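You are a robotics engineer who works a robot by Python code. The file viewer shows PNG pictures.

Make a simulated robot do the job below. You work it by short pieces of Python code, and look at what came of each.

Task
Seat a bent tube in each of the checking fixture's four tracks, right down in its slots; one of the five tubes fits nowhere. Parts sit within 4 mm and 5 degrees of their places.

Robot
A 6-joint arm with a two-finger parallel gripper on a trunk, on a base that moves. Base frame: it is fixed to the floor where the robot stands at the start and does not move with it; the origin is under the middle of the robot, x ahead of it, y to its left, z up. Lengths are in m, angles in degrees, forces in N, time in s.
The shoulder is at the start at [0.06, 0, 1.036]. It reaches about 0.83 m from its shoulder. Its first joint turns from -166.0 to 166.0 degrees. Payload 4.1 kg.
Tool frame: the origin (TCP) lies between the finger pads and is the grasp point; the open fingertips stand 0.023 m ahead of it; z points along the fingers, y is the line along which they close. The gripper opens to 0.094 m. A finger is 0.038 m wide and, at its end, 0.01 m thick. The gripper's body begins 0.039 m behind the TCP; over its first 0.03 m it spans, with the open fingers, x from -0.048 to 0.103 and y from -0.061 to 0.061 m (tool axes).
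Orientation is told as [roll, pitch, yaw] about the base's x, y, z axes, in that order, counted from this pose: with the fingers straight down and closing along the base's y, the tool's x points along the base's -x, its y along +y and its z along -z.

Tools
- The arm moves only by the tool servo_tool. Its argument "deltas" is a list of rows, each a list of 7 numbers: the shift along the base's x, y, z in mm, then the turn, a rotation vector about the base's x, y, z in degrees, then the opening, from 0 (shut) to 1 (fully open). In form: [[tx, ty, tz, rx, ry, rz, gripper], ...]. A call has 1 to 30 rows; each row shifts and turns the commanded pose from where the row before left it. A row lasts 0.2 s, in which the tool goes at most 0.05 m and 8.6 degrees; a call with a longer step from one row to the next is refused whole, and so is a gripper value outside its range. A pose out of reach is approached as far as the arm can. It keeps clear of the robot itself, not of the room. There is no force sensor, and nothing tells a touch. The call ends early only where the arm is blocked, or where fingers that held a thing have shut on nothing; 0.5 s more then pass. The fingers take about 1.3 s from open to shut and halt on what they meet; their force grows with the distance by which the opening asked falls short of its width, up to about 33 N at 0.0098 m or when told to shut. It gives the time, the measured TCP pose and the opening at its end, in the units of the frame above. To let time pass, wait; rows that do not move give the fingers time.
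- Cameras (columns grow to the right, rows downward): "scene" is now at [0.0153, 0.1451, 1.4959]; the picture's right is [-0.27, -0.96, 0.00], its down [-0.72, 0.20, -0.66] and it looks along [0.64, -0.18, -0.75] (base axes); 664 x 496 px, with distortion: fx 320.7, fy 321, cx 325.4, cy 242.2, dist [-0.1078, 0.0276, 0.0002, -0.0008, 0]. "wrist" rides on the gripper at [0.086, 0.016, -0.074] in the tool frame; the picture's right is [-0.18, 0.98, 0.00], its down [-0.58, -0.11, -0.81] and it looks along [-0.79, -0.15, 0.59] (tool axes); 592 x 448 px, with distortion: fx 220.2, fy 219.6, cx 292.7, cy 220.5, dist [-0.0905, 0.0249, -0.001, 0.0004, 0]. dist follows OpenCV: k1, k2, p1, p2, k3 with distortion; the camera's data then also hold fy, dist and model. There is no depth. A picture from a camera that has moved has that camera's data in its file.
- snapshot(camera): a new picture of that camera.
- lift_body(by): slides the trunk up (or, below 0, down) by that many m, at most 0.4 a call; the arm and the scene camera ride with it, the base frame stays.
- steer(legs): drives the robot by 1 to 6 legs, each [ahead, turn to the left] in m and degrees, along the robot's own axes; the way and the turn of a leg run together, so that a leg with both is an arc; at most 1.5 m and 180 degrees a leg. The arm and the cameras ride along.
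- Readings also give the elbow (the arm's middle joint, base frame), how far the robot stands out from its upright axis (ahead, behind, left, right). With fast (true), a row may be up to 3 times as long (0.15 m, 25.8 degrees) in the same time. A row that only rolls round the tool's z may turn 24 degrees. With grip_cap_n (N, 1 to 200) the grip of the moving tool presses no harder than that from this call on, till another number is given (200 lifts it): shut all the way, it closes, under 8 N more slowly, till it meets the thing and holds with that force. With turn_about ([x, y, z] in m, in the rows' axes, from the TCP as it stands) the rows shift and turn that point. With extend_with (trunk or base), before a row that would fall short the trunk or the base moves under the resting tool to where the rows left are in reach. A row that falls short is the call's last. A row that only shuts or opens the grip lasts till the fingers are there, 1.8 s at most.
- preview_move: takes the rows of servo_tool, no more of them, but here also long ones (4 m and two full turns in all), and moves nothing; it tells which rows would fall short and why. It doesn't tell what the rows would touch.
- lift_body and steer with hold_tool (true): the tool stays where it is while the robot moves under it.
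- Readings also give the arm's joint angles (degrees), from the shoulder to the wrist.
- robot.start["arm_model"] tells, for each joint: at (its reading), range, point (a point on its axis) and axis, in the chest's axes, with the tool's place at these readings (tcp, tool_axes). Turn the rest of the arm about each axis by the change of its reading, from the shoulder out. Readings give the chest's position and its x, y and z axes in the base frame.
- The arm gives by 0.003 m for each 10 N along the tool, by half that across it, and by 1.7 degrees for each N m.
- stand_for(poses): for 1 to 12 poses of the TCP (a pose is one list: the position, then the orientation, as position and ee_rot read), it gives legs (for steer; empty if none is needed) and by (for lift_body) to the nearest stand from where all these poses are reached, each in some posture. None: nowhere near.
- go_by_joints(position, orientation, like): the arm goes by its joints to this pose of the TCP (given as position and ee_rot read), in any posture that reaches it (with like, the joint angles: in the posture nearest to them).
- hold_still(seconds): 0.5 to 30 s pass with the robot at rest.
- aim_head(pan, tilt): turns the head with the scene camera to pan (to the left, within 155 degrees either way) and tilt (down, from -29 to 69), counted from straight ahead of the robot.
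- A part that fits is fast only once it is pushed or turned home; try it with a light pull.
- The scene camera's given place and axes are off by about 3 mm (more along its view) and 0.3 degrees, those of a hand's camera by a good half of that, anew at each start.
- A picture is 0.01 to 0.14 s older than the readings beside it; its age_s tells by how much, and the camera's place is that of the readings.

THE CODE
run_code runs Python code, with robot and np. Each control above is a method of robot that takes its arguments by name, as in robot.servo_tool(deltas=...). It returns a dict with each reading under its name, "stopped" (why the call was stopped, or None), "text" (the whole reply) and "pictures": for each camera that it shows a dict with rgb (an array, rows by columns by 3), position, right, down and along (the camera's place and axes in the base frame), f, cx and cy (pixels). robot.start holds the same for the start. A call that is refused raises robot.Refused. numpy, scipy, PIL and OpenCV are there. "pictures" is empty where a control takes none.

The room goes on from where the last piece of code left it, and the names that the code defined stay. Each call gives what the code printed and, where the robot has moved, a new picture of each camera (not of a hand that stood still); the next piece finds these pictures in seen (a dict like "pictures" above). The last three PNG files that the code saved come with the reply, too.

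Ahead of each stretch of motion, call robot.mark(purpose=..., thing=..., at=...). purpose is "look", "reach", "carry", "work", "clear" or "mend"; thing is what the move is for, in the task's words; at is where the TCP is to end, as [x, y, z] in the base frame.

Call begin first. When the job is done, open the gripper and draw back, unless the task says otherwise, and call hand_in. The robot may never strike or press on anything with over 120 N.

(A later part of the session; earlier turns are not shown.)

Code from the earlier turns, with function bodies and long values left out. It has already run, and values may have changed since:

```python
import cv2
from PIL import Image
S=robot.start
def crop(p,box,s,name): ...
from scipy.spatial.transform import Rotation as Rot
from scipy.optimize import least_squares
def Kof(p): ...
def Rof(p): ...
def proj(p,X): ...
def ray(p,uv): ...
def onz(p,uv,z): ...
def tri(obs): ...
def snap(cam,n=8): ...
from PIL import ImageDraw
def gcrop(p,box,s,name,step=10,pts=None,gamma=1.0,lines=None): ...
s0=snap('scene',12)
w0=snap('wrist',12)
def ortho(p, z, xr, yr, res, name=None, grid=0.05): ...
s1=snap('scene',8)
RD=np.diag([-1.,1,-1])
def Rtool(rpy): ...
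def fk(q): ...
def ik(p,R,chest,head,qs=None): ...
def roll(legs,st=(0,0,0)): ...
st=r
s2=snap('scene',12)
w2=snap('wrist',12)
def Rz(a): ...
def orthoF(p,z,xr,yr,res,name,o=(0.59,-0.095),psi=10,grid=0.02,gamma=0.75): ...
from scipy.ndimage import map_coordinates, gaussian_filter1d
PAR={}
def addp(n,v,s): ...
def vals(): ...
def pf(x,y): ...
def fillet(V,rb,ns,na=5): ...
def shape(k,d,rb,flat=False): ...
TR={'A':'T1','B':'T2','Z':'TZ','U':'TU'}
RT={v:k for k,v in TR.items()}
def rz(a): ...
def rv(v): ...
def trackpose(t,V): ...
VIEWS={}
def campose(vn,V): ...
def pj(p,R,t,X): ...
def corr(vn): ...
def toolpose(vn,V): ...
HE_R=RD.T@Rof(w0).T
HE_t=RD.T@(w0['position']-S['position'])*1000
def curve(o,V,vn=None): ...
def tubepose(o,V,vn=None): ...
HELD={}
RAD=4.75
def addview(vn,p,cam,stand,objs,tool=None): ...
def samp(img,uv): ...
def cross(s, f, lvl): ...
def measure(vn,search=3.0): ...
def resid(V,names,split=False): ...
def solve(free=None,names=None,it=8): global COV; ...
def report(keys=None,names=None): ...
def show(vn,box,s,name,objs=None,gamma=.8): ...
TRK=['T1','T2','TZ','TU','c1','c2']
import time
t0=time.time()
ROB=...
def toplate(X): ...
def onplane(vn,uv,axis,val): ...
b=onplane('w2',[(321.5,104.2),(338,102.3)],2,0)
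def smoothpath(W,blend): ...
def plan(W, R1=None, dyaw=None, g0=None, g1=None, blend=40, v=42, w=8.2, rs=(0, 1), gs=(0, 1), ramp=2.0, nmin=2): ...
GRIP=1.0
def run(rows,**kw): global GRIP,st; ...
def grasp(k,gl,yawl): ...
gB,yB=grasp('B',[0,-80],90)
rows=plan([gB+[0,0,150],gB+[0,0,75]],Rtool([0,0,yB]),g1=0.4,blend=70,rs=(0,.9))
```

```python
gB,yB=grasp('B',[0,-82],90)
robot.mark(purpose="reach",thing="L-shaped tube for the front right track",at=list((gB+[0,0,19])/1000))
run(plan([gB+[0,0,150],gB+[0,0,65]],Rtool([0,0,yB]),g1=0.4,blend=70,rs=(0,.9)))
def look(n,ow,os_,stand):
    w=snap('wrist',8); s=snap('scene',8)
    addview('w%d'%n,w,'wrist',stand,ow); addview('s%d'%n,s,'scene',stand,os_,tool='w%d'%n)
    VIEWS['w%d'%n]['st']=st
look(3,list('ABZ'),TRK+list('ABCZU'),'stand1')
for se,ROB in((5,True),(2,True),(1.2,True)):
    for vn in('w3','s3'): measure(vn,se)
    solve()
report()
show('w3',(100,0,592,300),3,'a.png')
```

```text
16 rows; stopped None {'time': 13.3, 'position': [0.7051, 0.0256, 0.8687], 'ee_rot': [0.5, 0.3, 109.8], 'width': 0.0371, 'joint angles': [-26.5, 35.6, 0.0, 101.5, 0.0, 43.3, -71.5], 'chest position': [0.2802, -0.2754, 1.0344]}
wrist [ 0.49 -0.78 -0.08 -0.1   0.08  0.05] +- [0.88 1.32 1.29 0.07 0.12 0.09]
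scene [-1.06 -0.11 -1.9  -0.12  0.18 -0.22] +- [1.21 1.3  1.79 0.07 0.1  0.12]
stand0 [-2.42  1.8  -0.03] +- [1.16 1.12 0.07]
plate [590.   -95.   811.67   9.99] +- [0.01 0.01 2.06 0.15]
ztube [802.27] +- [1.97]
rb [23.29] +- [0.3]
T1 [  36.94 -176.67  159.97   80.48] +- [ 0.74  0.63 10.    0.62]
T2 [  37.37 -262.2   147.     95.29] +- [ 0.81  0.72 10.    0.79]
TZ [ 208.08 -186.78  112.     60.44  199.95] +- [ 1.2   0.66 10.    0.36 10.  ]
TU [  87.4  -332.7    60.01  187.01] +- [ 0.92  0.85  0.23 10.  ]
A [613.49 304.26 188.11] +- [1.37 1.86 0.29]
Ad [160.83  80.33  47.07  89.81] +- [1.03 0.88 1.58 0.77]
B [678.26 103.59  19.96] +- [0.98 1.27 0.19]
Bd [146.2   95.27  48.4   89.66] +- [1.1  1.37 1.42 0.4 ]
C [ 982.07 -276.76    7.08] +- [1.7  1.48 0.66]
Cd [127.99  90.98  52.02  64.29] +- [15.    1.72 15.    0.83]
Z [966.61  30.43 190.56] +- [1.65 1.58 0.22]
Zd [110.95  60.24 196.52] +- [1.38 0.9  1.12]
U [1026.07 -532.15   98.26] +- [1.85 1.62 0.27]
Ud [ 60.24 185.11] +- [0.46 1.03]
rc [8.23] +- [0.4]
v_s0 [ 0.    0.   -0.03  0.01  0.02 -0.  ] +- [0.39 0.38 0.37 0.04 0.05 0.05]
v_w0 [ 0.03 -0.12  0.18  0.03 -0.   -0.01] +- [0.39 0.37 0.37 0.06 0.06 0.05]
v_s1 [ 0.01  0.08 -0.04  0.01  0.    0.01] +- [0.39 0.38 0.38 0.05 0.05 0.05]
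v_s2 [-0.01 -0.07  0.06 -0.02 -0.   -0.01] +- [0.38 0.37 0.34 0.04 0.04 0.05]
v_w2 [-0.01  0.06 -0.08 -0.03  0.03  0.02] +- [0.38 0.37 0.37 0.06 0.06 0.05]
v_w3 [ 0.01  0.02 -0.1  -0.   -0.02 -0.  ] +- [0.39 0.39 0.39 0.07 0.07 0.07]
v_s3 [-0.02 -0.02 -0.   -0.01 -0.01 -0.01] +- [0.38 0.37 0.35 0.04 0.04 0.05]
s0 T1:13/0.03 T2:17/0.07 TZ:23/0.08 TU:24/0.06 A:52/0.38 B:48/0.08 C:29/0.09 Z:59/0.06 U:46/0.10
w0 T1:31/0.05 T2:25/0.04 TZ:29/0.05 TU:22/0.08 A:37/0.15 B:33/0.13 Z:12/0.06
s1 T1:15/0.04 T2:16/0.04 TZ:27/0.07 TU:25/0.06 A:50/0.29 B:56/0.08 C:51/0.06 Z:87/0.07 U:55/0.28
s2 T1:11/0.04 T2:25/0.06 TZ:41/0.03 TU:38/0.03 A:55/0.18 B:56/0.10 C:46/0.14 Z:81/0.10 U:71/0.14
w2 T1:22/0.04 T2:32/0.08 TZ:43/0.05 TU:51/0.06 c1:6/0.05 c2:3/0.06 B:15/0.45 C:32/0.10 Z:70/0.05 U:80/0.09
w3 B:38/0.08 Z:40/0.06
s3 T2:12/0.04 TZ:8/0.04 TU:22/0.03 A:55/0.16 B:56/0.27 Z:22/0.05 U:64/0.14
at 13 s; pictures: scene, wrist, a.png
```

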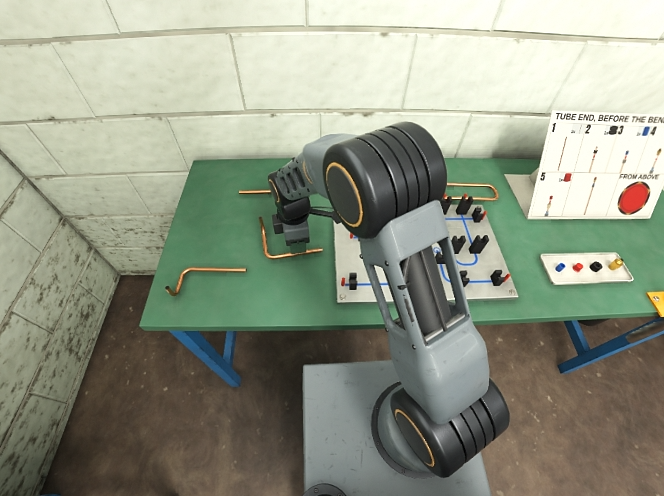

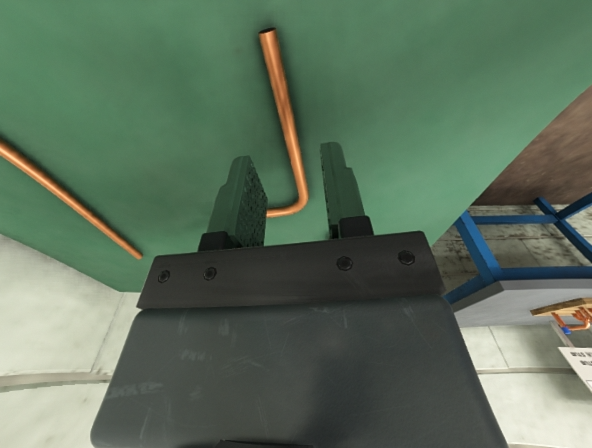

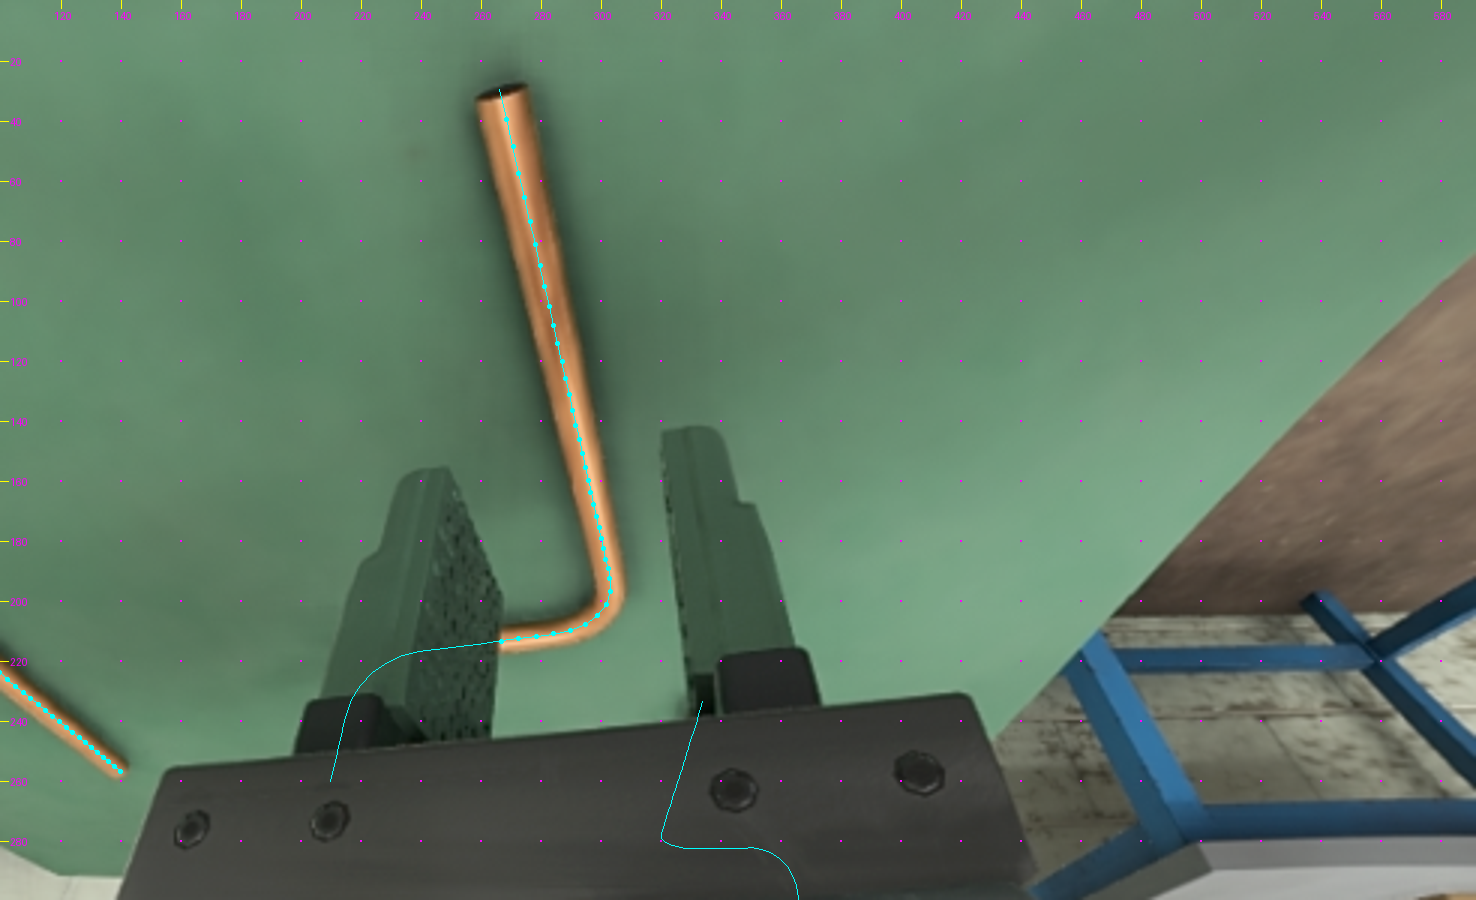

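```python
def tile(items,name,s=12,r=22,gamma=.7):
    ims=[]
    for p,(u,v) in items:
        gcrop(p,(u-r,v-r,u+r,v+r),s,'/tmp/t.jpg',step=5,gamma=gamma); ims.append(np.array(Image.open('/tmp/t.jpg')))
    Image.fromarray(np.vstack([np.hstack(ims[i:i+2]) for i in range(0,len(ims),2)])).save(name)
w3=VIEWS['w3']['p']
tile([(w0,(195,175)),(w2,(385,145)),(w3,(242,165)),(w3,(330,152))],'a.png')
def pjtool(X,cal=True):
    d=PAR['wrist'][0]*cal; return pj(w0,HE_R@rv(d[3:]),HE_t+HE_R@d[:3],np.array(X,float))
print(HE_t,HE_R)
for wd in(94.1,37.1):
    print(pjtool([[x,s*wd/2,23] for s in(-1,1) for x in(19,-19)]).round(1).tolist())
print(VIEWS['w3']['Wd']['B'].round(2).tolist(), VIEWS['w3']['Wd']['Z'].mean(0))
```

```text
[ 86.   13.9 -76.3] [[-0.18422689 -0.58080972 -0.79291899]
 [ 0.98288374 -0.10882412 -0.14865012]
 [ 0.00004872 -0.80673253  0.59091677]]
[[206.5, 160.0], [233.0, 203.3], [381.4, 132.0], [373.9, 185.3]]
[[254.9, 151.4], [272.9, 198.0], [324.5, 140.3], [328.7, 190.9]]
[[9.07, 9.53], [8.84, 9.42], [8.63, 9.23], [8.42, 8.95], [8.22, 8.83], [8.03, 8.84], [7.85, 8.5], [7.67, 8.25], [7.51, 8.15], [7.34, 8.07], [7.19, 8.12], [7.04, 7.87], [6.89, 7.72], [6.75, 7.53], [6.62, 7.49], [6.49, 7.35], [6.37, 7.2], [6.24, 7.17], [6.13, 6.95], [6.01, 6.74], [5.91, 6.7], [5.8, 6.55], [5.7, 6.45], [5.6, 6.28], [5.5, 6.12], [5.41, 6.11], [5.32, 6.05], [5.23, 5.94], [5.15, 5.86], [5.02, 5.81], [4.91, 5.61], [4.81, 5.39], [4.73, 5.23], [4.67, 5.06], [4.64, 4.91], [4.62, 4.92], [4.6, 5.01], [4.58, 4.58]] [4.82287377 5.27007182]
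at 13 s; pictures: a.png
```

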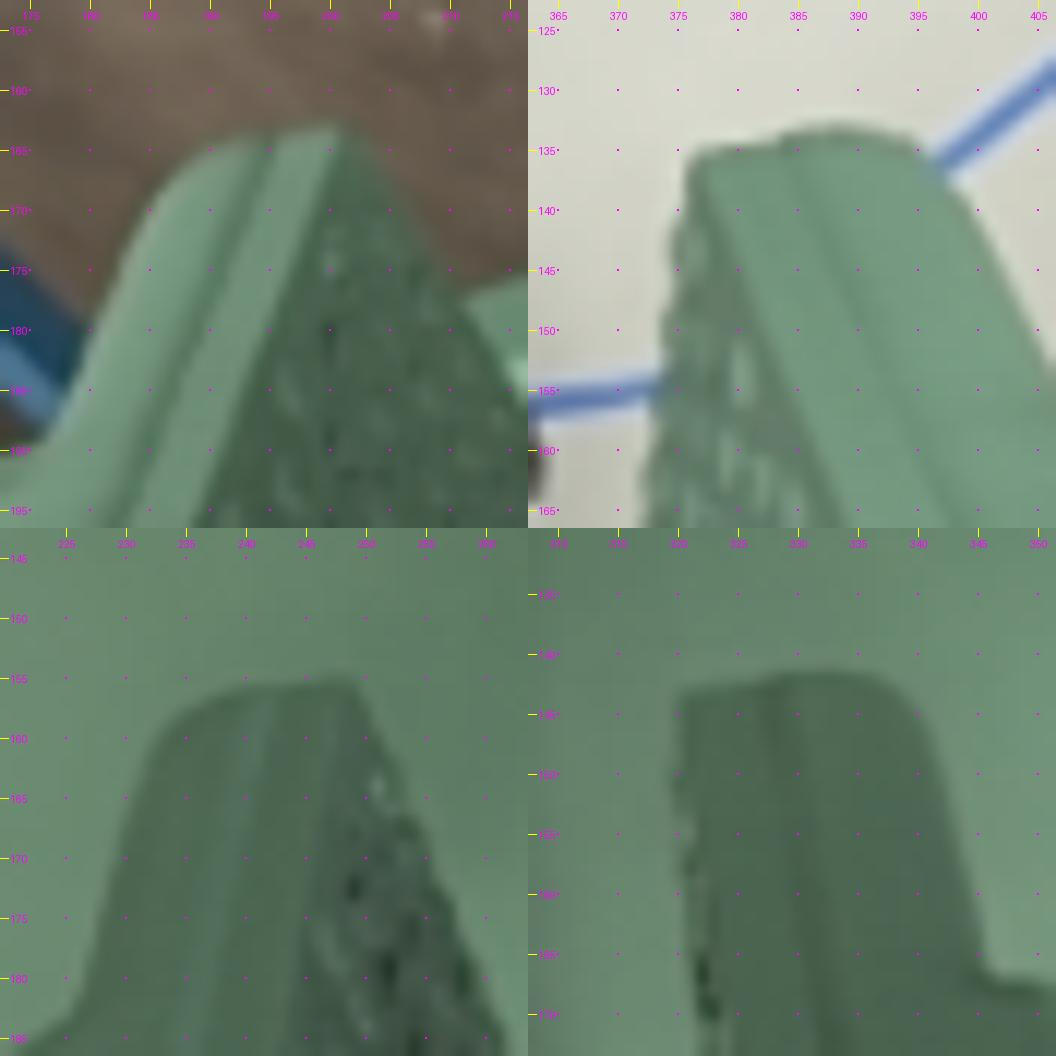

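```python
for p,pos,rot in((w0,S['position'],S['ee_rot']),(w2,[0.6805,-0.435,1.1004],[-0.1,0,11.7]),(w3,st['position'],st['ee_rot'])):
    Rt=Rtool(rot); print(Rt.T@(p['position']-pos)*1000, Rot.from_matrix(Rt.T@Rof(p).T@HE_R.T).as_rotvec(degrees=True), Rot.from_matrix(Rof(p).T@HE_R.T@RD).as_euler('xyz',degrees=True))
obs=[(-94.1/2,(200.8,162.7)),(94.1/2,(376.0,135.3)),(-37.1/2,(248.9,154.8)),(37.1/2,(320.0,142.9))]
d=PAR['wrist'][0]
f=lambda x: np.concatenate([pj(w0,HE_R@rv(d[3:]),x[:3],np.array([[0,y+np.sign(y)*x[3],0]]))[0]-u for y,u in obs])
s=least_squares(f,[67,16,-97,0]); print(s.x,s.fun.round(2), 'BA cam',HE_t+HE_R@d[:3])
a,b=fk(st['joint angles']); print(np.array(st['chest axes']).T@a+st['chest position'],st['position'],Rot.from_matrix(np.array(st['chest axes']).T@b@RD).as_euler('xyz',degrees=True))
```

```text
[ 86.   13.9 -76.3] [0. 0. 0.] [0. 0. 0.]
[ 87.32347408  15.60409704 -75.02734855] [-0.09544288  0.01352895  0.05026219] [-0.00456302  0.01348308 11.64972549]
[ 88.06675381  15.74579913 -75.10537054] [ 0.07565581 -0.07731442  0.0268413 ] [  0.42421885   0.22290458 109.77253574]
[ 68.5731232   17.70651717 -98.48392606   0.71312355] [ 0.33  0.28  0.18 -0.32 -0.29 -0.19 -0.19  0.25] BA cam [ 86.42474045  14.48239618 -75.71547526]
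[0.70506858 0.02470792 0.86806918] [0.7051, 0.0256, 0.8687] [  0.38450332   0.13473238 109.68914632]
at 13 s; pictures: none, as the robot has not moved
```

```python
HEs=[Rtool(rot).T@(p['position']-pos)*1000 for p,pos,rot in((w0,S['position'],S['ee_rot']),(w2,[0.6805,-0.435,1.1004],[0,0,11.65]),(w3,st['position'],[.42,.22,109.77]))]+[np.array([86,16,-74.]),np.array([86.1,15.8,-75.6])]
HE_t=np.mean(HEs,0); print(HE_t)
addp('fing',[18.5,0,23,0.5],[1,.4,.7,1]); FOBS=obs
_res0=resid
def resid(V,names,split=False):
    r=_res0(V,names,split)
    if split: return r
    d=V['wrist'];F=V['fing']
    e=pj(w0,HE_R@rv(d[3:]),HE_t+HE_R@d[:3],np.array([[F[0],F[1]+y+np.sign(y)*F[3],F[2]] for y,u in FOBS]))-np.array([u for y,u in FOBS])
    same=np.r_[V['T1'][2:]-V['Ad'][:2],V['T2'][2:]-V['Bd'][:2],V['TZ'][2:]-V['Zd'],V['TU'][2:]-V['Ud']]/0.15
    return np.r_[r,e.ravel()/0.4,same]
for k in('Ad','Bd'): PAR[k][2][3]=0.05
def toolnow():
    global st
    p=robot.snapshot(camera='wrist')['pictures']['wrist']; R=Rof(p).T@HE_R.T
    return R,p['position']*1000-R@HE_t
def run(rows,**kw):
    global st,GRIP,HE_t,LAST
    assert len(rows)<=30,len(rows)
    R0,p0=toolnow(); Rc=R0
    for r_ in rows: Rc=rv(r_[3:6])@Rc
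    pc=p0+np.sum(np.array(rows)[:,:3],0)
    st=robot.servo_tool(deltas=rows,**kw); GRIP=rows[-1][6]
    R,p=toolnow(); HEs.append(HE_t+R.T@(p-np.array(st['position'])*1000))
    print(len(rows),'rows; stopped',st['stopped'],{k:st[k] for k in('time','position','width','joint angles','chest position')})
    print('   off aim',(p-pc).round(2),Rot.from_matrix(R@Rc.T).as_rotvec(degrees=True).round(2))
    HE_t=np.mean(HEs,0); sync()
def sync():
    R,p=toolnow(); st['position']=list(p/1000); st['ee_rot']=list(Rot.from_matrix(R@RD).as_euler('xyz',degrees=True)); print('   tool',p.round(2),np.round(st['ee_rot'],2))
sync()
RAD=4.85
for vn in VIEWS: measure(vn,1.2)
solve(); report(['wrist','scene','fing','plate','ztube','B','Bd','Zd','Ud','Ad'],['w3'])
gB,yB=grasp('B',[0,-82],90); print(gB,yB)
run(plan([gB+[0,0,30]],Rtool([0,0,yB]),v=20,ramp=1.5))
look(4,list('BZ'),list('AB'),'stand1')
for se in(4,1.5):
    for vn in('w4','s4'): measure(vn,se)
    solve()
report(['wrist','scene','fing','plate','ztube','B','Bd','v_w3','v_w4'],['w3','w4','s4'])
show('w4',(100,0,592,300),3,'a.png')
```

```text
[ 86.68133488  15.3909445  -75.23009531]
   tool [705.34  24.31 868.72] [  0.42   0.22 109.77]
wrist [ 1.8  -0.26 -0.36 -0.08  0.14 -0.02] +- [0.42 0.71 0.8  0.07 0.1  0.07]
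scene [-0.91 -0.38 -0.8  -0.14  0.16 -0.3 ] +- [1.17 1.13 1.35 0.07 0.09 0.09]
fing [18.41 -0.31 23.02  0.62] +- [0.66 0.36 0.65 0.24]
plate [590.   -95.   813.23  10.09] +- [0.01 0.01 1.21 0.12]
ztube [803.69] +- [1.14]
B [676.86 103.08  20.08] +- [0.66 1.03 0.17]
Bd [145.39  94.9   48.24  89.99] +- [0.81 0.65 1.04 0.05]
Zd [110.43  60.21 195.66] +- [1.25 0.35 0.93]
Ud [ 59.86 184.56] +- [0.23 0.97]
Ad [160.41  80.14  47.09  90.  ] +- [0.77 0.49 1.37 0.05]
w3 B:38/0.09 Z:40/0.06
[705.01754876  26.07010454 803.69394105] 110.08139719250899
4 rows; stopped None {'time': 14.5, 'position': [0.7059, 0.0264, 0.8339], 'width': 0.0371, 'joint angles': [-26.6, 39.9, 0.0, 101.4, 0.3, 38.4, -72.2], 'chest position': [0.2802, -0.2754, 1.0344]}
   off aim [1.17 1.38 0.47] [ 0.3  -0.2   0.12]
   tool [706.14  27.28 834.12] [ -0.29  -0.21 110.2 ]
wrist [ 1.92 -0.39 -0.56 -0.08  0.14 -0.01] +- [0.41 0.71 0.78 0.07 0.1  0.07]
scene [-1.09 -0.25 -1.   -0.14  0.16 -0.29] +- [1.14 1.1  1.3  0.07 0.09 0.09]
fing [18.43 -0.24 23.01  0.64] +- [0.65 0.35 0.65 0.24]
plate [590.   -95.   813.31  10.08] +- [0.01 0.01 1.16 0.12]
ztube [803.88] +- [1.06]
B [676.77 103.42  20.02] +- [0.58 0.96 0.14]
Bd [146.11  94.99  48.26  89.99] +- [0.78 0.63 0.98 0.05]
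v_w3 [-0.13  0.45  0.03 -0.05 -0.01 -0.01] +- [0.3  0.33 0.35 0.06 0.06 0.06]
v_w4 [ 0.09 -0.28 -0.11  0.04 -0.   -0.  ] +- [0.3  0.33 0.36 0.06 0.06 0.06]
w3 B:38/0.12 Z:40/0.05
w4 B:38/0.20 Z:35/0.07
s4 A:55/0.17 B:44/0.10
at 15 s; pictures: scene, wrist, a.png
```

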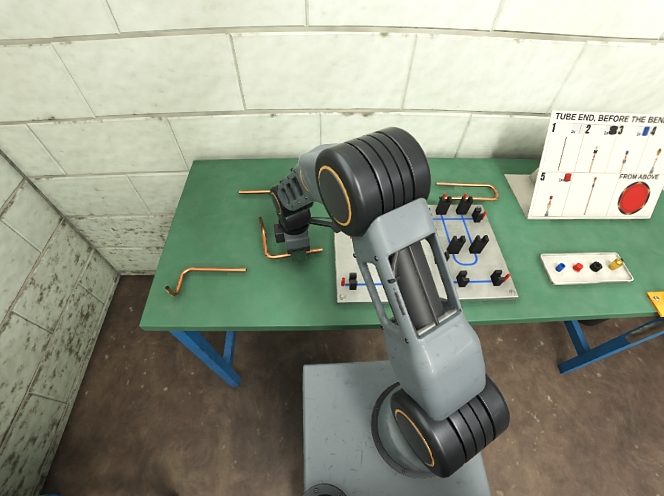

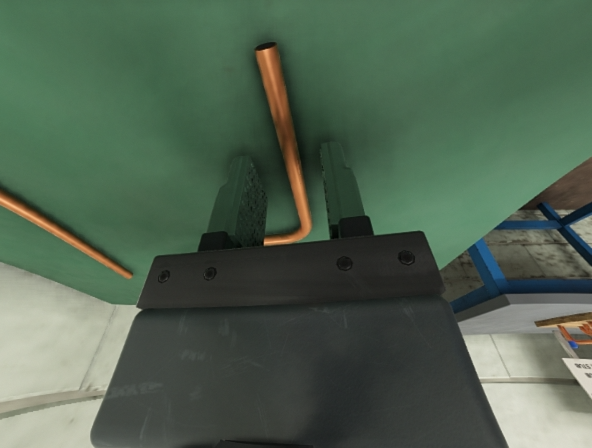

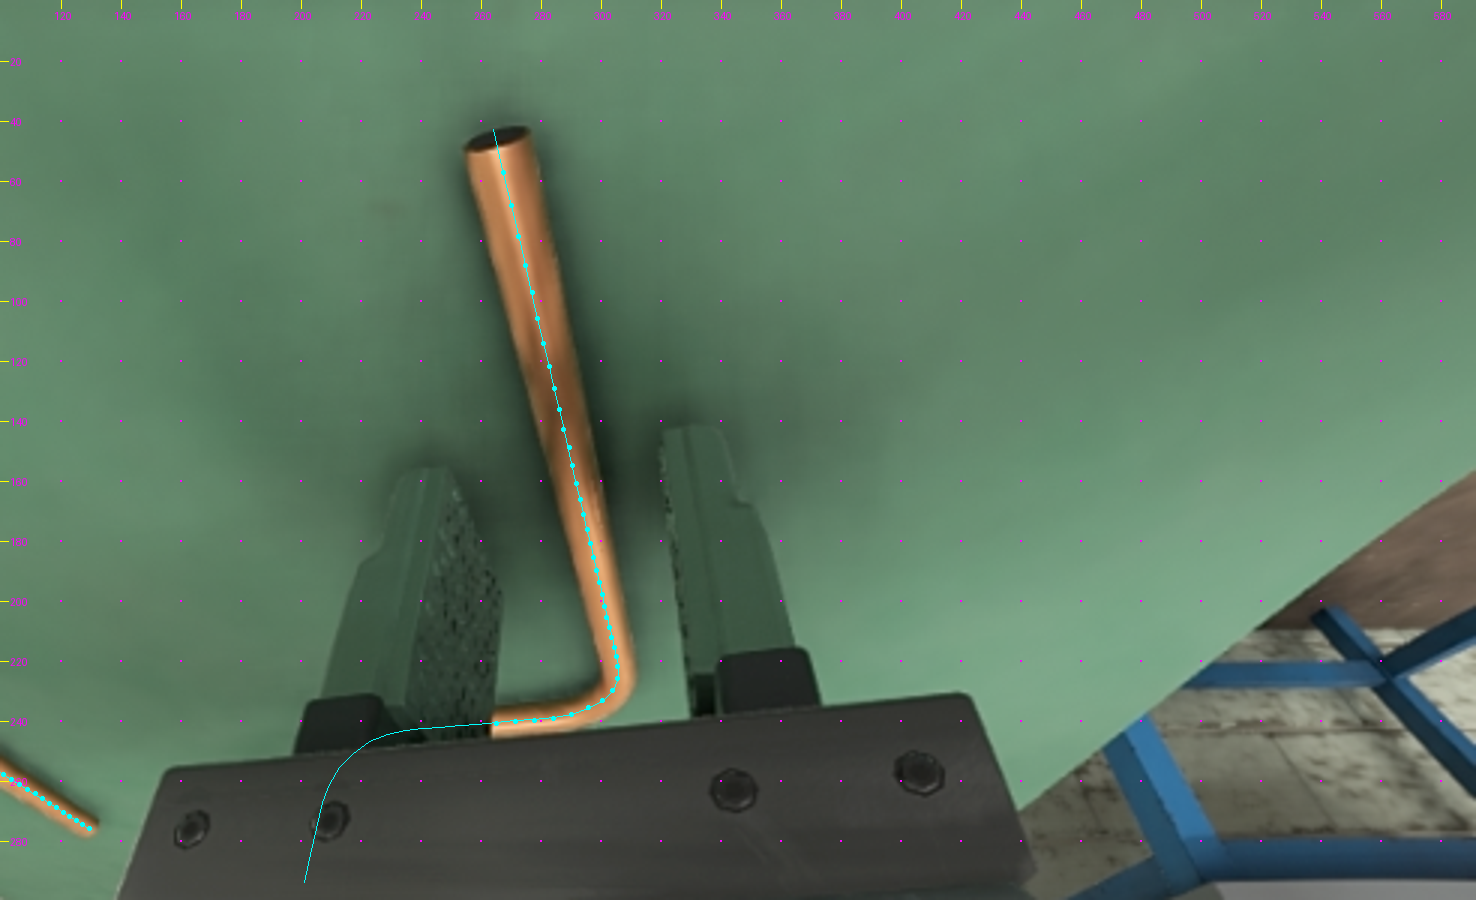

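```python
_meas0=measure
def measure(vn,search=3.0):
    _meas0(vn,search)
    v=VIEWS[vn]; V=vals(); p=v['p']; img=p['f32']; R,t=campose(vn,V); H,W=img.shape[:2]
    if v['cam']!='wrist': return
    for o in list(v['M']):
        if o in RT or o[0]=='c': continue
        X,T=curve(o,V,vn); M=v['M'][o]
        for i,j,sg in((0,1,-1),(len(X)-1,len(X)-2,1)):
            up=t-X[i]; dist=np.linalg.norm(up)
            if dist>260:
                if (up@T[i])*sg>0.3*dist: M=M[M[:,0]!=i]
                continue
            M=M[M[:,0]!=i]
            up=up-T[i]*(up@T[i]); up/=np.linalg.norm(up); u0,u1,u2=pj(p,R,t,np.array([X[i],X[i]+up*RAD,X[i]+up*RAD+sg*T[i]*.1]))
            if not(8<u1[0]<W-9 and 6<u1[1]<H-9) or not (np.abs(M[:,0]-i)<=3).any(): continue
            tg=(u2-u1)/np.linalg.norm(u2-u1); s=np.arange(-2-search,2+search,.2); c=samp(img,u1+s[:,None]*tg); f=c[:,0]-c[:,2]
            a,b=f[:3].mean(),f.min()
            if a-b<30 or f[-1]>(a+b)/2: continue
            e=cross(s,f,(a+b)/2)
            if e is not None: M=np.vstack([M,[i,*(u0+tg*e),*tg,2.0]])
        v['M'][o]=M
for se in(4,1.5):
    for vn in('w0','w2','w3','w4'): measure(vn,se)
    solve()
report(['wrist','scene','fing','plate','ztube','B','Bd','v_w3','v_w4'],['w3','w4','s4'])
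CMD=[np.array([705.8,26.66,833.67]),Rtool([-0.32,-0.22,110.08])]
def sync():
    R,p=toolnow(); st['position']=list(CMD[0]/1000); st['ee_rot']=list(Rot.from_matrix(CMD[1]@RD).as_euler('xyz',degrees=True))
    print('   tool',p.round(2),Rot.from_matrix(R@RD).as_euler('xyz',degrees=True).round(2),' off aim',(p-CMD[0]).round(2),Rot.from_matrix(R@CMD[1].T).as_rotvec(degrees=True).round(2))
def run(rows,**kw):
    global st,GRIP,HE_t
    assert len(rows)<=30,len(rows)
    st=robot.servo_tool(deltas=rows,**kw); GRIP=rows[-1][6]
    for r_ in rows: CMD[1]=rv(r_[3:6])@CMD[1]; CMD[0]=CMD[0]+r_[:3]
    R,p=toolnow(); HEs.append(HE_t+R.T@(p-np.array(st['position'])*1000))
    print(len(rows),'rows; stopped',st['stopped'],{k:st[k] for k in('time','position','width','joint angles','chest position')})
    HE_t=np.mean(HEs,0); sync()
sync()
gB,yB=grasp('B',[0,-82],90); print(gB,yB)
assert abs(gB[2]-803.8)<1.5
run(plan([gB+[0,0,19.3]],Rtool([0,0,yB]),v=8,ramp=1))
run([[0,0,0,0,0,0,0.0]])
look(5,list('Z'),list('AB'),'stand1')
show('w5',(150,0,450,260),4,'a.png',objs=['B'])
```

```text
wrist [ 1.85 -0.47 -0.78 -0.08  0.17 -0.  ] +- [0.4  0.7  0.78 0.07 0.1  0.07]
scene [-1.03  0.03 -1.39 -0.13  0.14 -0.28] +- [1.14 1.08 1.25 0.07 0.09 0.09]
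fing [18.59 -0.23 23.01  0.66] +- [0.65 0.35 0.65 0.24]
plate [590.   -95.   813.24  10.08] +- [0.01 0.01 1.15 0.12]
ztube [803.73] +- [1.05]
B [676.62 103.65  20.05] +- [0.57 0.92 0.14]
Bd [146.07  94.96  48.84  89.99] +- [0.6  0.56 1.08 0.05]
v_w3 [-0.07  0.61  0.29 -0.07 -0.02 -0.  ] +- [0.3  0.32 0.31 0.06 0.06 0.06]
v_w4 [ 0.01 -0.46 -0.39  0.04  0.02 -0.  ] +- [0.3  0.31 0.32 0.06 0.06 0.06]
w3 B:39/0.10 Z:40/0.06
w4 B:39/0.19 Z:35/0.05
s4 A:55/0.17 B:44/0.10
   tool [706.14  27.28 834.12] [ -0.29  -0.21 110.2 ]  off aim [0.34 0.62 0.45] [-0.02  0.02  0.12]
[704.73290673  26.62095017 803.72999936] 110.04867001844738
3 rows; stopped None {'time': 15.4, 'position': [0.7058, 0.026, 0.823], 'width': 0.0371, 'joint angles': [-26.6, 41.2, 0.0, 101.5, 0.3, 37.0, -72.1], 'chest position': [0.2801, -0.2754, 1.0344]}
   tool [704.84  25.19 822.94] [ -0.19  -0.17 110.29]  off aim [ 0.1  -1.43 -0.09] [ 0.22 -0.12  0.25]
1 rows; stopped None {'time': 16.4, 'position': [0.7057, 0.0264, 0.8229], 'width': 0.0079, 'joint angles': [-26.8, 41.3, 0.0, 101.3, -0.5, 37.4, -71.3], 'chest position': [0.2801, -0.2754, 1.0344]}
   tool [705.44  25.84 823.15] [ -0.08   0.31 110.23]  off aim [ 0.71 -0.78  0.12] [-0.27 -0.18  0.19]
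at 16 s; pictures: scene, wrist, a.png
```

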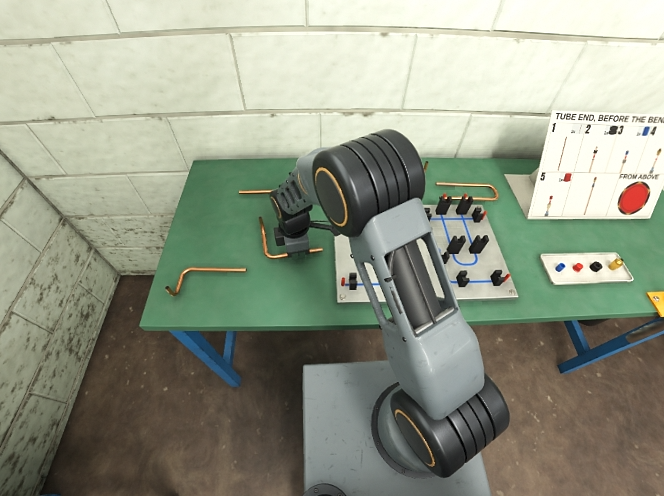

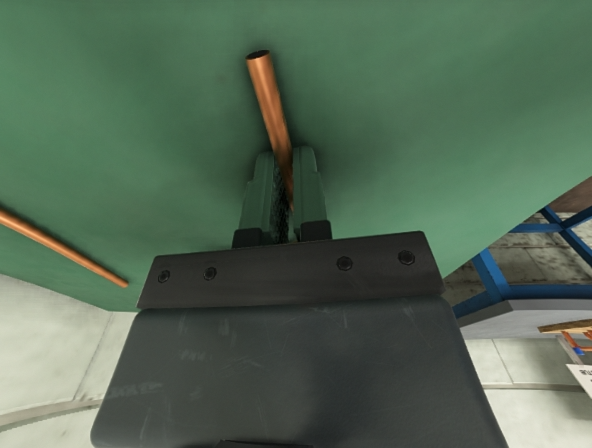

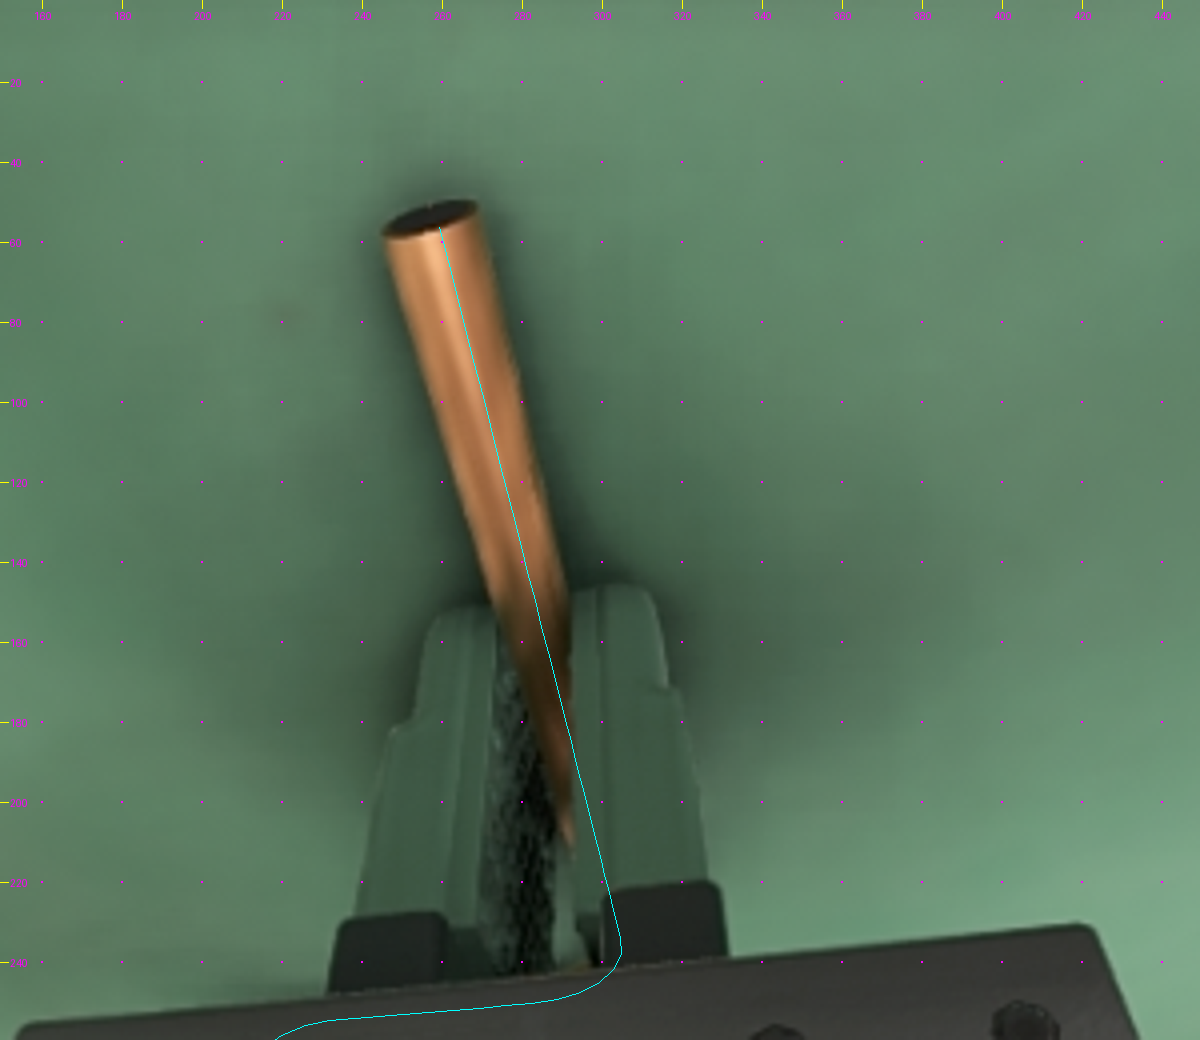

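```python
def farcheck(a,b,box,dist):
    pa,pb=VIEWS[a]['p'],VIEWS[b]['p']; ga,gb=[cv2.cvtColor(p['rgb'],cv2.COLOR_RGB2GRAY) for p in(pa,pb)]
    m=np.zeros_like(ga); m[box[1]:box[3],box[0]:box[2]]=1
    u=cv2.goodFeaturesToTrack(ga,30,0.05,6,mask=m); u2,ok,_=cv2.calcOpticalFlowPyrLK(ga,gb,u,None,winSize=(13,13))
    u=u.reshape(-1,2);u2=u2.reshape(-1,2); pr=proj(pb,pa['position']+ray(pa,u)*dist)
    print(a,b,'moved',np.median(u2-u,0).round(2),'pred',np.median(pr-u,0).round(2))
for a,b in(('w3','w4'),('w4','w5')):
    farcheck(a,b,(500,195,585,240),1.35); farcheck(a,b,(530,300,585,390),1.0)
def hold(k,vn):
    Rt,tt=toolpose(vn,vals()); R,t=tubepose(k,vals()); HELD[k+'h']=(Rt.T@R,Rt.T@(t-tt)); addp(k+'h',[0]*6,[1,1.5,.7,.5,.4,.7])
hold('B','w5')
def fmask(vn,wd):
    m=np.zeros((448,592),np.uint8)
    for sg in(-1,1):
        u=pjtool([[x,sg*(wd/2+y),z] for x in(-20,20) for y,z in((0,24),(11,24),(0,-40),(15,-40),(15,0))])
        cv2.fillConvexPoly(m,cv2.convexHull(u.astype(np.int32)),1)
    VIEWS[vn]['mask']=cv2.dilate(m,np.ones((9,9),np.uint8))>0
VIEWS['w5']['objs']=['Z','Bh']; VIEWS['s5']['objs']=['A','Bh']; fmask('w5',9)
for k in PAR:
    if k.startswith('v_w'): PAR[k][2][:]=[.6,.6,.6,.1,.1,.1]
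for se in(4,1.5):
    for vn in('w5','s5'): measure(vn,se)
    solve()
report(['wrist','scene','fing','plate','ztube','B','Bd','Bh','v_w0','v_w2','v_w3','v_w4','v_w5'],['w3','w4','w5','s5'])
def inhand(o):
    R0,t0=HELD[o]; d=PAR[o][0]; g=np.array([0,0,17.]); return rv(d[3:])@R0, rv(d[3:])@(t0-g)+g+d[:3]
print(inhand('Bh')); print(np.array(HEs).round(2))
```

```text
w3 w4 moved [5.07 6.16] pred [7.36 8.26]
w3 w4 moved [ 5.27 11.8 ] pred [10.95 16.84]
w4 w5 moved [1.53 3.  ] pred [0.45 3.68]
w4 w5 moved [4.63 6.12] pred [3.86 6.72]
wrist [ 1.62 -0.41 -0.61 -0.1   0.2   0.  ] +- [0.39 0.64 0.73 0.07 0.09 0.07]
scene [-1.05  0.26 -1.95 -0.12  0.12 -0.28] +- [1.18 1.07 1.26 0.07 0.08 0.09]
fing [18.56 -0.18 23.02  0.66] +- [0.62 0.35 0.62 0.23]
plate [590.   -95.   812.71  10.09] +- [0.01 0.01 1.02 0.11]
ztube [803.33] +- [0.95]
B [676.73 104.24  20.05] +- [0.6  0.79 0.14]
Bd [146.52  95.16  48.71  89.99] +- [0.53 0.55 1.01 0.05]
Bh [ 0.45 -0.7   0.01 -0.01  0.01 -0.33] +- [0.65 0.44 0.65 0.49 0.36 0.28]
v_w0 [ 0.03 -0.26  0.27  0.04 -0.03 -0.01] +- [0.55 0.52 0.51 0.07 0.08 0.07]
v_w2 [-0.14 -0.1  -0.14 -0.02  0.    0.02] +- [0.53 0.52 0.51 0.07 0.07 0.06]
v_w3 [-0.17  0.58  0.22 -0.06 -0.02  0.01] +- [0.41 0.43 0.42 0.08 0.07 0.08]
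v_w4 [-0.11 -0.59 -0.5   0.05  0.04  0.  ] +- [0.4  0.42 0.42 0.08 0.07 0.08]
v_w5 [ 0.04  0.25  0.06 -0.03  0.02 -0.03] +- [0.51 0.47 0.5  0.08 0.08 0.09]
w3 B:39/0.10 Z:40/0.06
w4 B:39/0.18 Z:35/0.05
w5 Z:33/0.05 Bh:13/0.27
s5 A:55/0.15 Bh:45/0.08
(array([[-0.00251828, -0.99998292,  0.00527396],
       [-0.9999958 ,  0.00251069, -0.00144506],
       [ 0.0014318 , -0.00527757, -0.99998505]]), array([-82.62541381,  -0.06091164,  18.99133844]))
[[ 86.    13.9  -76.3 ]
 [ 87.34  15.66 -75.  ]
 [ 87.97  15.6  -75.25]
 [ 86.    16.   -74.  ]
 [ 86.1   15.8  -75.6 ]
 [ 85.79  14.76 -75.49]
 [ 87.03  16.67 -75.21]
 [ 87.1   15.98 -75.55]]
at 16 s; pictures: none, as the robot has not moved
```

```python
for k in PAR:
    if k.startswith('v_w'): PAR[k][2][:]=[.6,.6,.6,.15,.15,.15]
def look(n,ow,os_,stand,wd=None):
    w=snap('wrist',8); s=snap('scene',8)
    addview('w%d'%n,w,'wrist',stand,ow); addview('s%d'%n,s,'scene',stand,os_,tool='w%d'%n)
    PAR['v_w%d'%n][2][:]=[.6,.6,.6,.15,.15,.15]
    fmask('w%d'%n,st['width']*1000+1)
SEAT={'A':18.,'B':18.,'Z':18.,'U':48.}
def placepose(k,dz):
    Rh,th=inhand(k+'h'); R,t=trackpose(TR[k],vals()); Rt=R@Rh.T; return t+[0,0,SEAT[k]+dz]-Rt@th,Rt
def rel(o,vn):
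    V=vals(); k=o[0]; R,t=tubepose(o,V,vn); Rk,tk=trackpose(TR[k],V); d=V[k+'d']
    sg=-1 if k=='B' else 1
    pts={'Z':lambda:[[-30,30+d[0]-20,0],[-30,55,0],[30,-65,0],[30,-30-d[2]+15,0]],'U':lambda:[[40,30,0],[174,30,0],[40,-30,0],[174,-30,0]]}.get(k,lambda:[[0,sg*(d[0]-18),0],[0,sg*38,0],[d[1]-33,0,0]])()
    pts=np.array(pts,float); e=((pts@R.T+t)-tk)@Rk-pts-[0,0,SEAT[k]]
    print(o,vn,'at the forks (track axes):',e.round(2).tolist(),'rot',Rot.from_matrix(Rk.T@R).as_rotvec(degrees=True).round(2))
    return e
pT,RTt=placepose('B',0); print(pT)
robot.mark(purpose="carry",thing="L-shaped tube to the front right track",at=list(pT/1000))
a=CMD[0].copy(); a[2]=900; b=pT.copy(); b[2]=900
run(plan([a,b,pT+[0,0,23]],RTt,blend=32,v=38,rs=(.12,.9),ramp=2.5))
look(6,['T1','T2','TU','TZ','c1','c2','Bh'],['T1','TZ','T2','TU','Bh','A','Z','C'],'stand1')
for se in(4,2,1.3):
    for vn in('w6','s6'): measure(vn,se)
    solve()
report(['wrist','scene','fing','plate','ztube','T2','Bd','Bh','v_w5','v_w6'],['w5','s5','w6','s6'])
rel('Bh','w6')
show('w6',(0,0,450,270),3,'a.png'); show('s6',(380,180,530,310),7,'b.png')
```

```text
[ 685.72670999 -426.91955545  850.13823857]
17 rows; stopped None {'time': 20.2, 'position': [0.6873, -0.4241, 0.873], 'width': 0.0079, 'joint angles': [36.5, 23.9, 0.0, 121.2, -0.3, 34.6, -124.5], 'chest position': [0.2803, -0.2755, 1.0344]}
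   tool [ 686.1  -424.65  872.34] [-0.11  0.38 99.96]  off aim [ 0.38  2.27 -0.79] [-0.07 -0.04  0.02]
wrist [ 1.51 -0.6  -0.81 -0.11  0.15  0.04] +- [0.36 0.6  0.65 0.08 0.09 0.07]
scene [-1.39  0.05 -1.68 -0.13  0.16 -0.22] +- [1.09 1.04 1.11 0.07 0.08 0.07]
fing [18.87 -0.15 23.13  0.66] +- [0.57 0.33 0.6  0.22]
plate [590.   -95.   812.86  10.02] +- [0.01 0.01 0.86 0.09]
ztube [803.45] +- [0.86]
T2 [  36.2  -260.96  146.35   95.36] +- [0.6  0.5  0.52 0.3 ]
Bd [146.35  95.33  48.48  90.  ] +- [0.49 0.33 0.93 0.05]
Bh [ 1.   -0.49 -0.11  0.18 -0.04 -0.4 ] +- [0.57 0.4  0.62 0.48 0.36 0.26]
v_w5 [ 0.04  0.22  0.07 -0.04  0.04 -0.05] +- [0.52 0.49 0.51 0.11 0.11 0.12]
v_w6 [-0.42 -0.21 -0.15 -0.03 -0.05  0.07] +- [0.49 0.47 0.45 0.1  0.1  0.08]
w5 Z:33/0.05 Bh:13/0.34
s5 A:55/0.15 Bh:45/0.08
w6 T2:2/0.09 TU:30/0.08 TZ:17/0.05 c2:2/0.10 Bh:8/0.24
s6 T1:6/0.05 TZ:37/0.03 T2:13/0.05 TU:12/0.03 Bh:18/0.30 A:55/0.15 Z:82/0.12 C:46/0.11
Bh w6 at the forks (track axes): [[1.68, 1.28, 22.15], [1.57, 1.28, 22.15], [1.53, 1.35, 22.37]] rot [ 0.   -0.2   0.07]
at 20 s; pictures: scene, wrist, a.png, b.png
```

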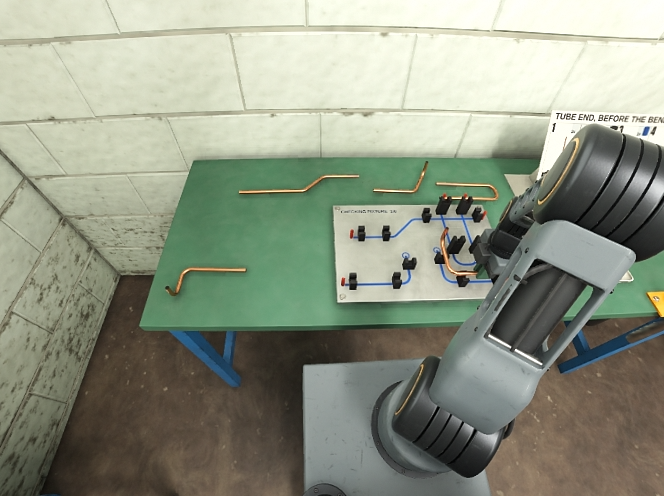

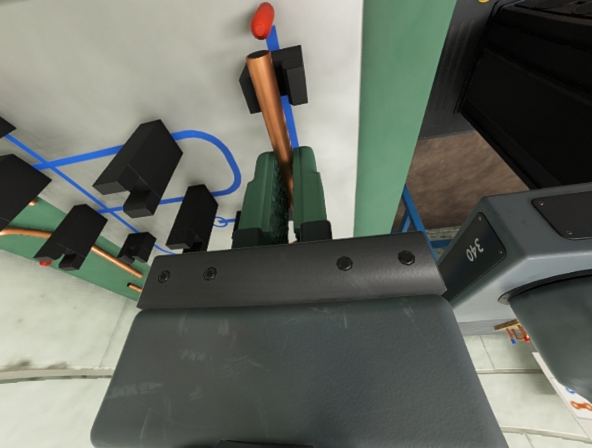

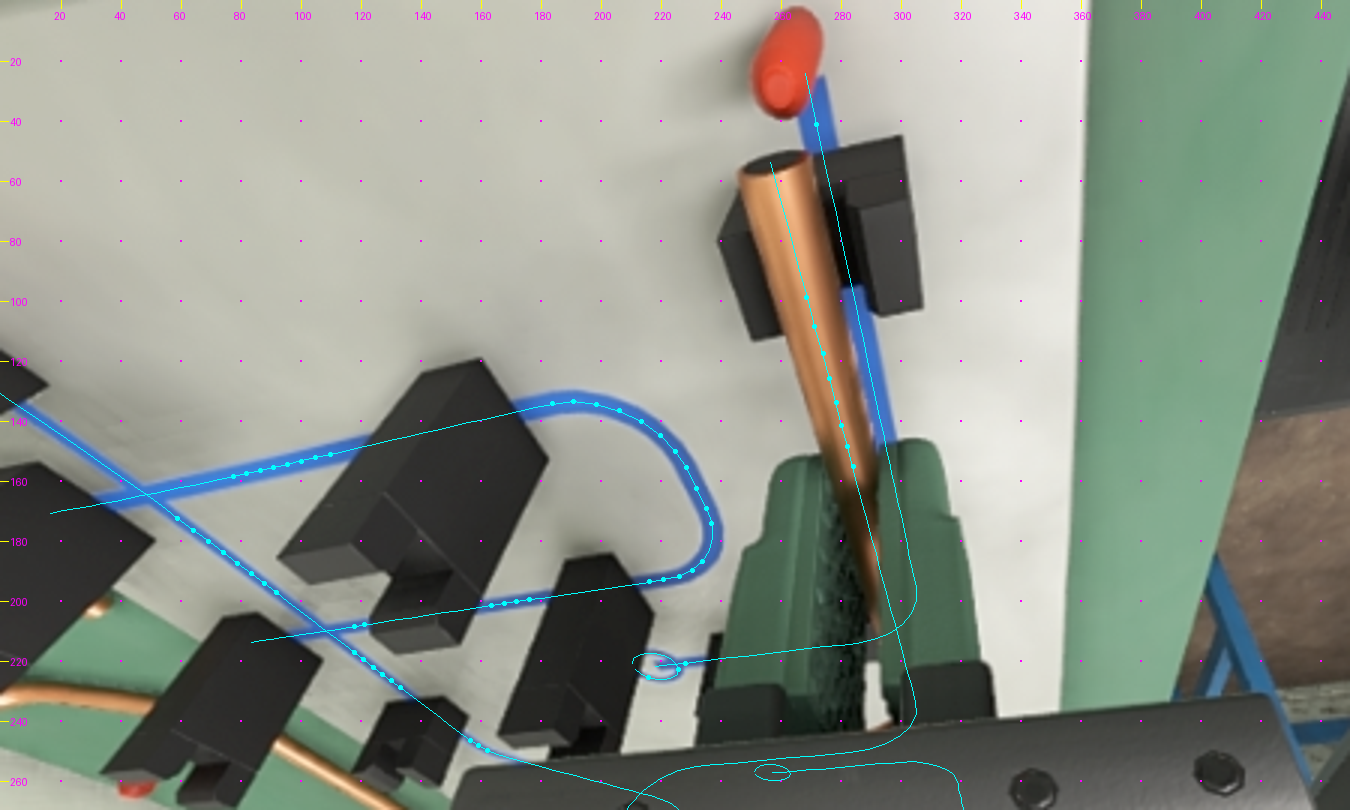

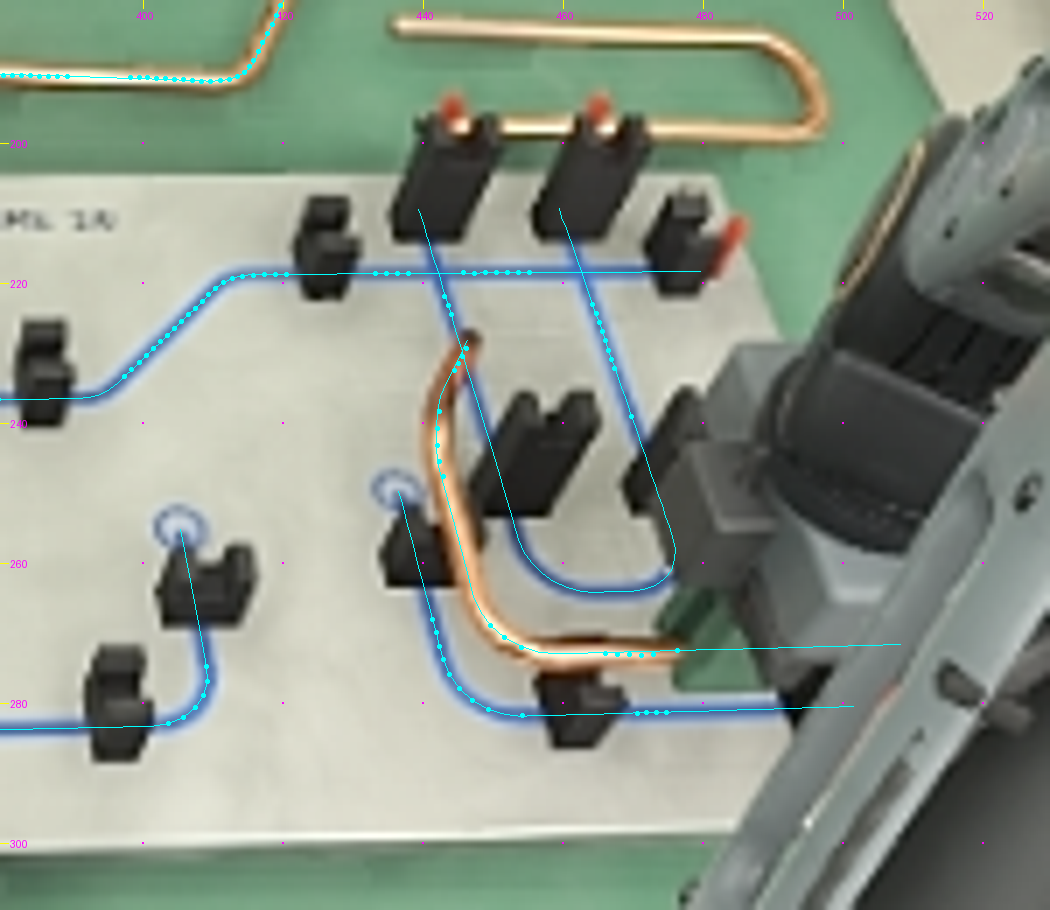

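```python
def setprior(k,i,v,s): PAR[k][1][i]=v; PAR[k][2][i]=s
for k,vs in(('Ad',[160,80]),('Bd',[145,95]),('Zd',[110,60,195]),('Ud',[60,185])):
    for i,v in enumerate(vs): setprior(k,i,v,0.3)
def refit(n,ses=(4,2,1.3),keys=(),tag=''):
    for se in ses:
        for vn in('w%d'%n,'s%d'%n): measure(vn,se)
        solve()
    report(list(keys)+['v_w%d'%n],['w%d'%n,'s%d'%n])
refit(6,(1.5,),['wrist','plate','ztube','Bd','Bh']); e=rel('Bh','w6')
def step_to(k,vn,dz,gain=1.0,rgain=1.0):
    p,R=placepose(k,dz); Rt,tt=toolpose(vn,vals()); d=p-tt; d[:2]*=gain
    w=Rot.from_matrix(R@Rt.T).as_rotvec(degrees=True)*rgain; print('step',d.round(2),w.round(2))
    return CMD[0]+d,rv(w)@CMD[1]
p,R=step_to('B','w6',11.5,0.85,0.5)
run(plan([p],R,v=8,ramp=1))
look(7,['T2','TU','TZ','c2','Bh'],['Bh','TZ','Z'],'stand1'); refit(7,keys=['Bh','Bd']); rel('Bh','w7')
def sil(vn,o):
    V=vals(); R,t=campose(vn,V); X,T=curve(o,V,vn); sd=np.cross(T,X-t); sd/=np.linalg.norm(sd,axis=1,keepdims=True)
    return [pj(VIEWS[vn]['p'],R,t,X+s*sd*4.76) for s in(-1,1)]
POSTS={'A':[(0,142,0),(0,38,0),(47,0,90)],'B':[(0,-127,0),(0,-38,0),(62,0,90)],'Z':[(-30,120.5,0),(-30,55,0),(30,-65,0),(30,-212.5,0)],'U':[(41,30,90),(41,-30,90),(174.5,30,90),(174.5,-30,90)]}
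def forks(vn,k):
    V=vals(); R,t=campose(vn,V); Rk,tk=trackpose(TR[k],V); h=SEAT[k]-18; out=[]
    for x,y,a in POSTS[k]:
        for e in(-8,8):
            L=np.array([[u,e,w] for u,w in[(-13.6,0),(-13.6,28.5+h),(-6.5,24.5+h),(-6.5,13.3+h),(6.5,13.3+h),(6.5,24.5+h),(13.6,28.5+h),(13.6,0)]])@rz(a).T+[x,y,0]
            u=pj(VIEWS[vn]['p'],R,t,L@Rk.T+tk)
            if (np.abs(u-300)<600).all(): out.append(u)
    return out
def show2(vn,box,s,name,o,gamma=.6):
    gcrop(VIEWS[vn]['p'],box,s,name,step=20,gamma=gamma,lines=[u[(np.abs(u-300)<600).all(1)] for u in sil(vn,o)]+forks(vn,o[0]))
show2('w7',(140,0,380,270),4,'a.png','Bh'); gcrop(VIEWS['s7']['p'],(420,220,500,300),12,'b.png',gamma=.7,lines=sil('s7','Bh'))
```

```text
wrist [ 1.81 -0.27 -0.63 -0.09  0.09  0.03] +- [0.33 0.59 0.63 0.07 0.09 0.07]
plate [590.   -95.   813.69  10.02] +- [0.01 0.01 0.81 0.09]
ztube [804.25] +- [0.8]
Bd [145.27  95.05  48.26  89.99] +- [0.25 0.22 0.89 0.05]
Bh [ 1.69 -0.43 -0.03  0.11 -0.04 -0.36] +- [0.5  0.4  0.62 0.48 0.36 0.26]
v_w6 [-0.56  0.06 -0.05 -0.06 -0.03  0.07] +- [0.48 0.45 0.44 0.09 0.1  0.08]
w6 T2:2/0.08 TU:30/0.09 TZ:17/0.04 c2:2/0.14 Bh:8/0.25
s6 T1:6/0.05 TZ:33/0.03 T2:12/0.05 TU:11/0.04 Bh:18/0.21 A:55/0.16 Z:82/0.12 C:46/0.11
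Bh w6 at the forks (track axes): [[1.77, 0.78, 21.42], [1.69, 0.78, 21.48], [1.66, 0.83, 21.64]] rot [ 0.04 -0.12  0.05]
step [-1.3  -0.89 -9.95] [-0.03  0.05 -0.02]
3 rows; stopped None {'time': 21.0, 'position': [0.6859, -0.4268, 0.864], 'width': 0.0079, 'joint angles': [36.9, 25.4, 0.0, 121.2, 0.1, 33.3, -125.3], 'chest position': [0.2797, -0.2755, 1.0346]}
   tool [ 685.19 -426.34  863.7 ] [-0.13  0.1  99.99]  off aim [0.77 1.47 0.51] [ 0.24 -0.07  0.08]
Bh [ 1.77 -0.37 -0.08  0.15 -0.05 -0.36] +- [0.49 0.38 0.61 0.47 0.35 0.25]
Bd [145.25  95.07  48.22  89.99] +- [0.25 0.2  0.89 0.05]
v_w7 [-0.24 -0.14  0.04  0.   -0.03  0.03] +- [0.41 0.42 0.41 0.1  0.1  0.08]
w7 T2:1/0.13 TU:30/0.08 TZ:7/0.06 c2:1/0.12 Bh:6/0.34
s7 Bh:14/0.12 TZ:36/0.03 Z:81/0.12
Bh w7 at the forks (track axes): [[0.38, -0.77, 12.28], [0.17, -0.77, 12.68], [0.09, -0.63, 13.07]] rot [ 0.26 -0.2   0.13]
at 21 s; pictures: scene, wrist, a.png, b.png
```

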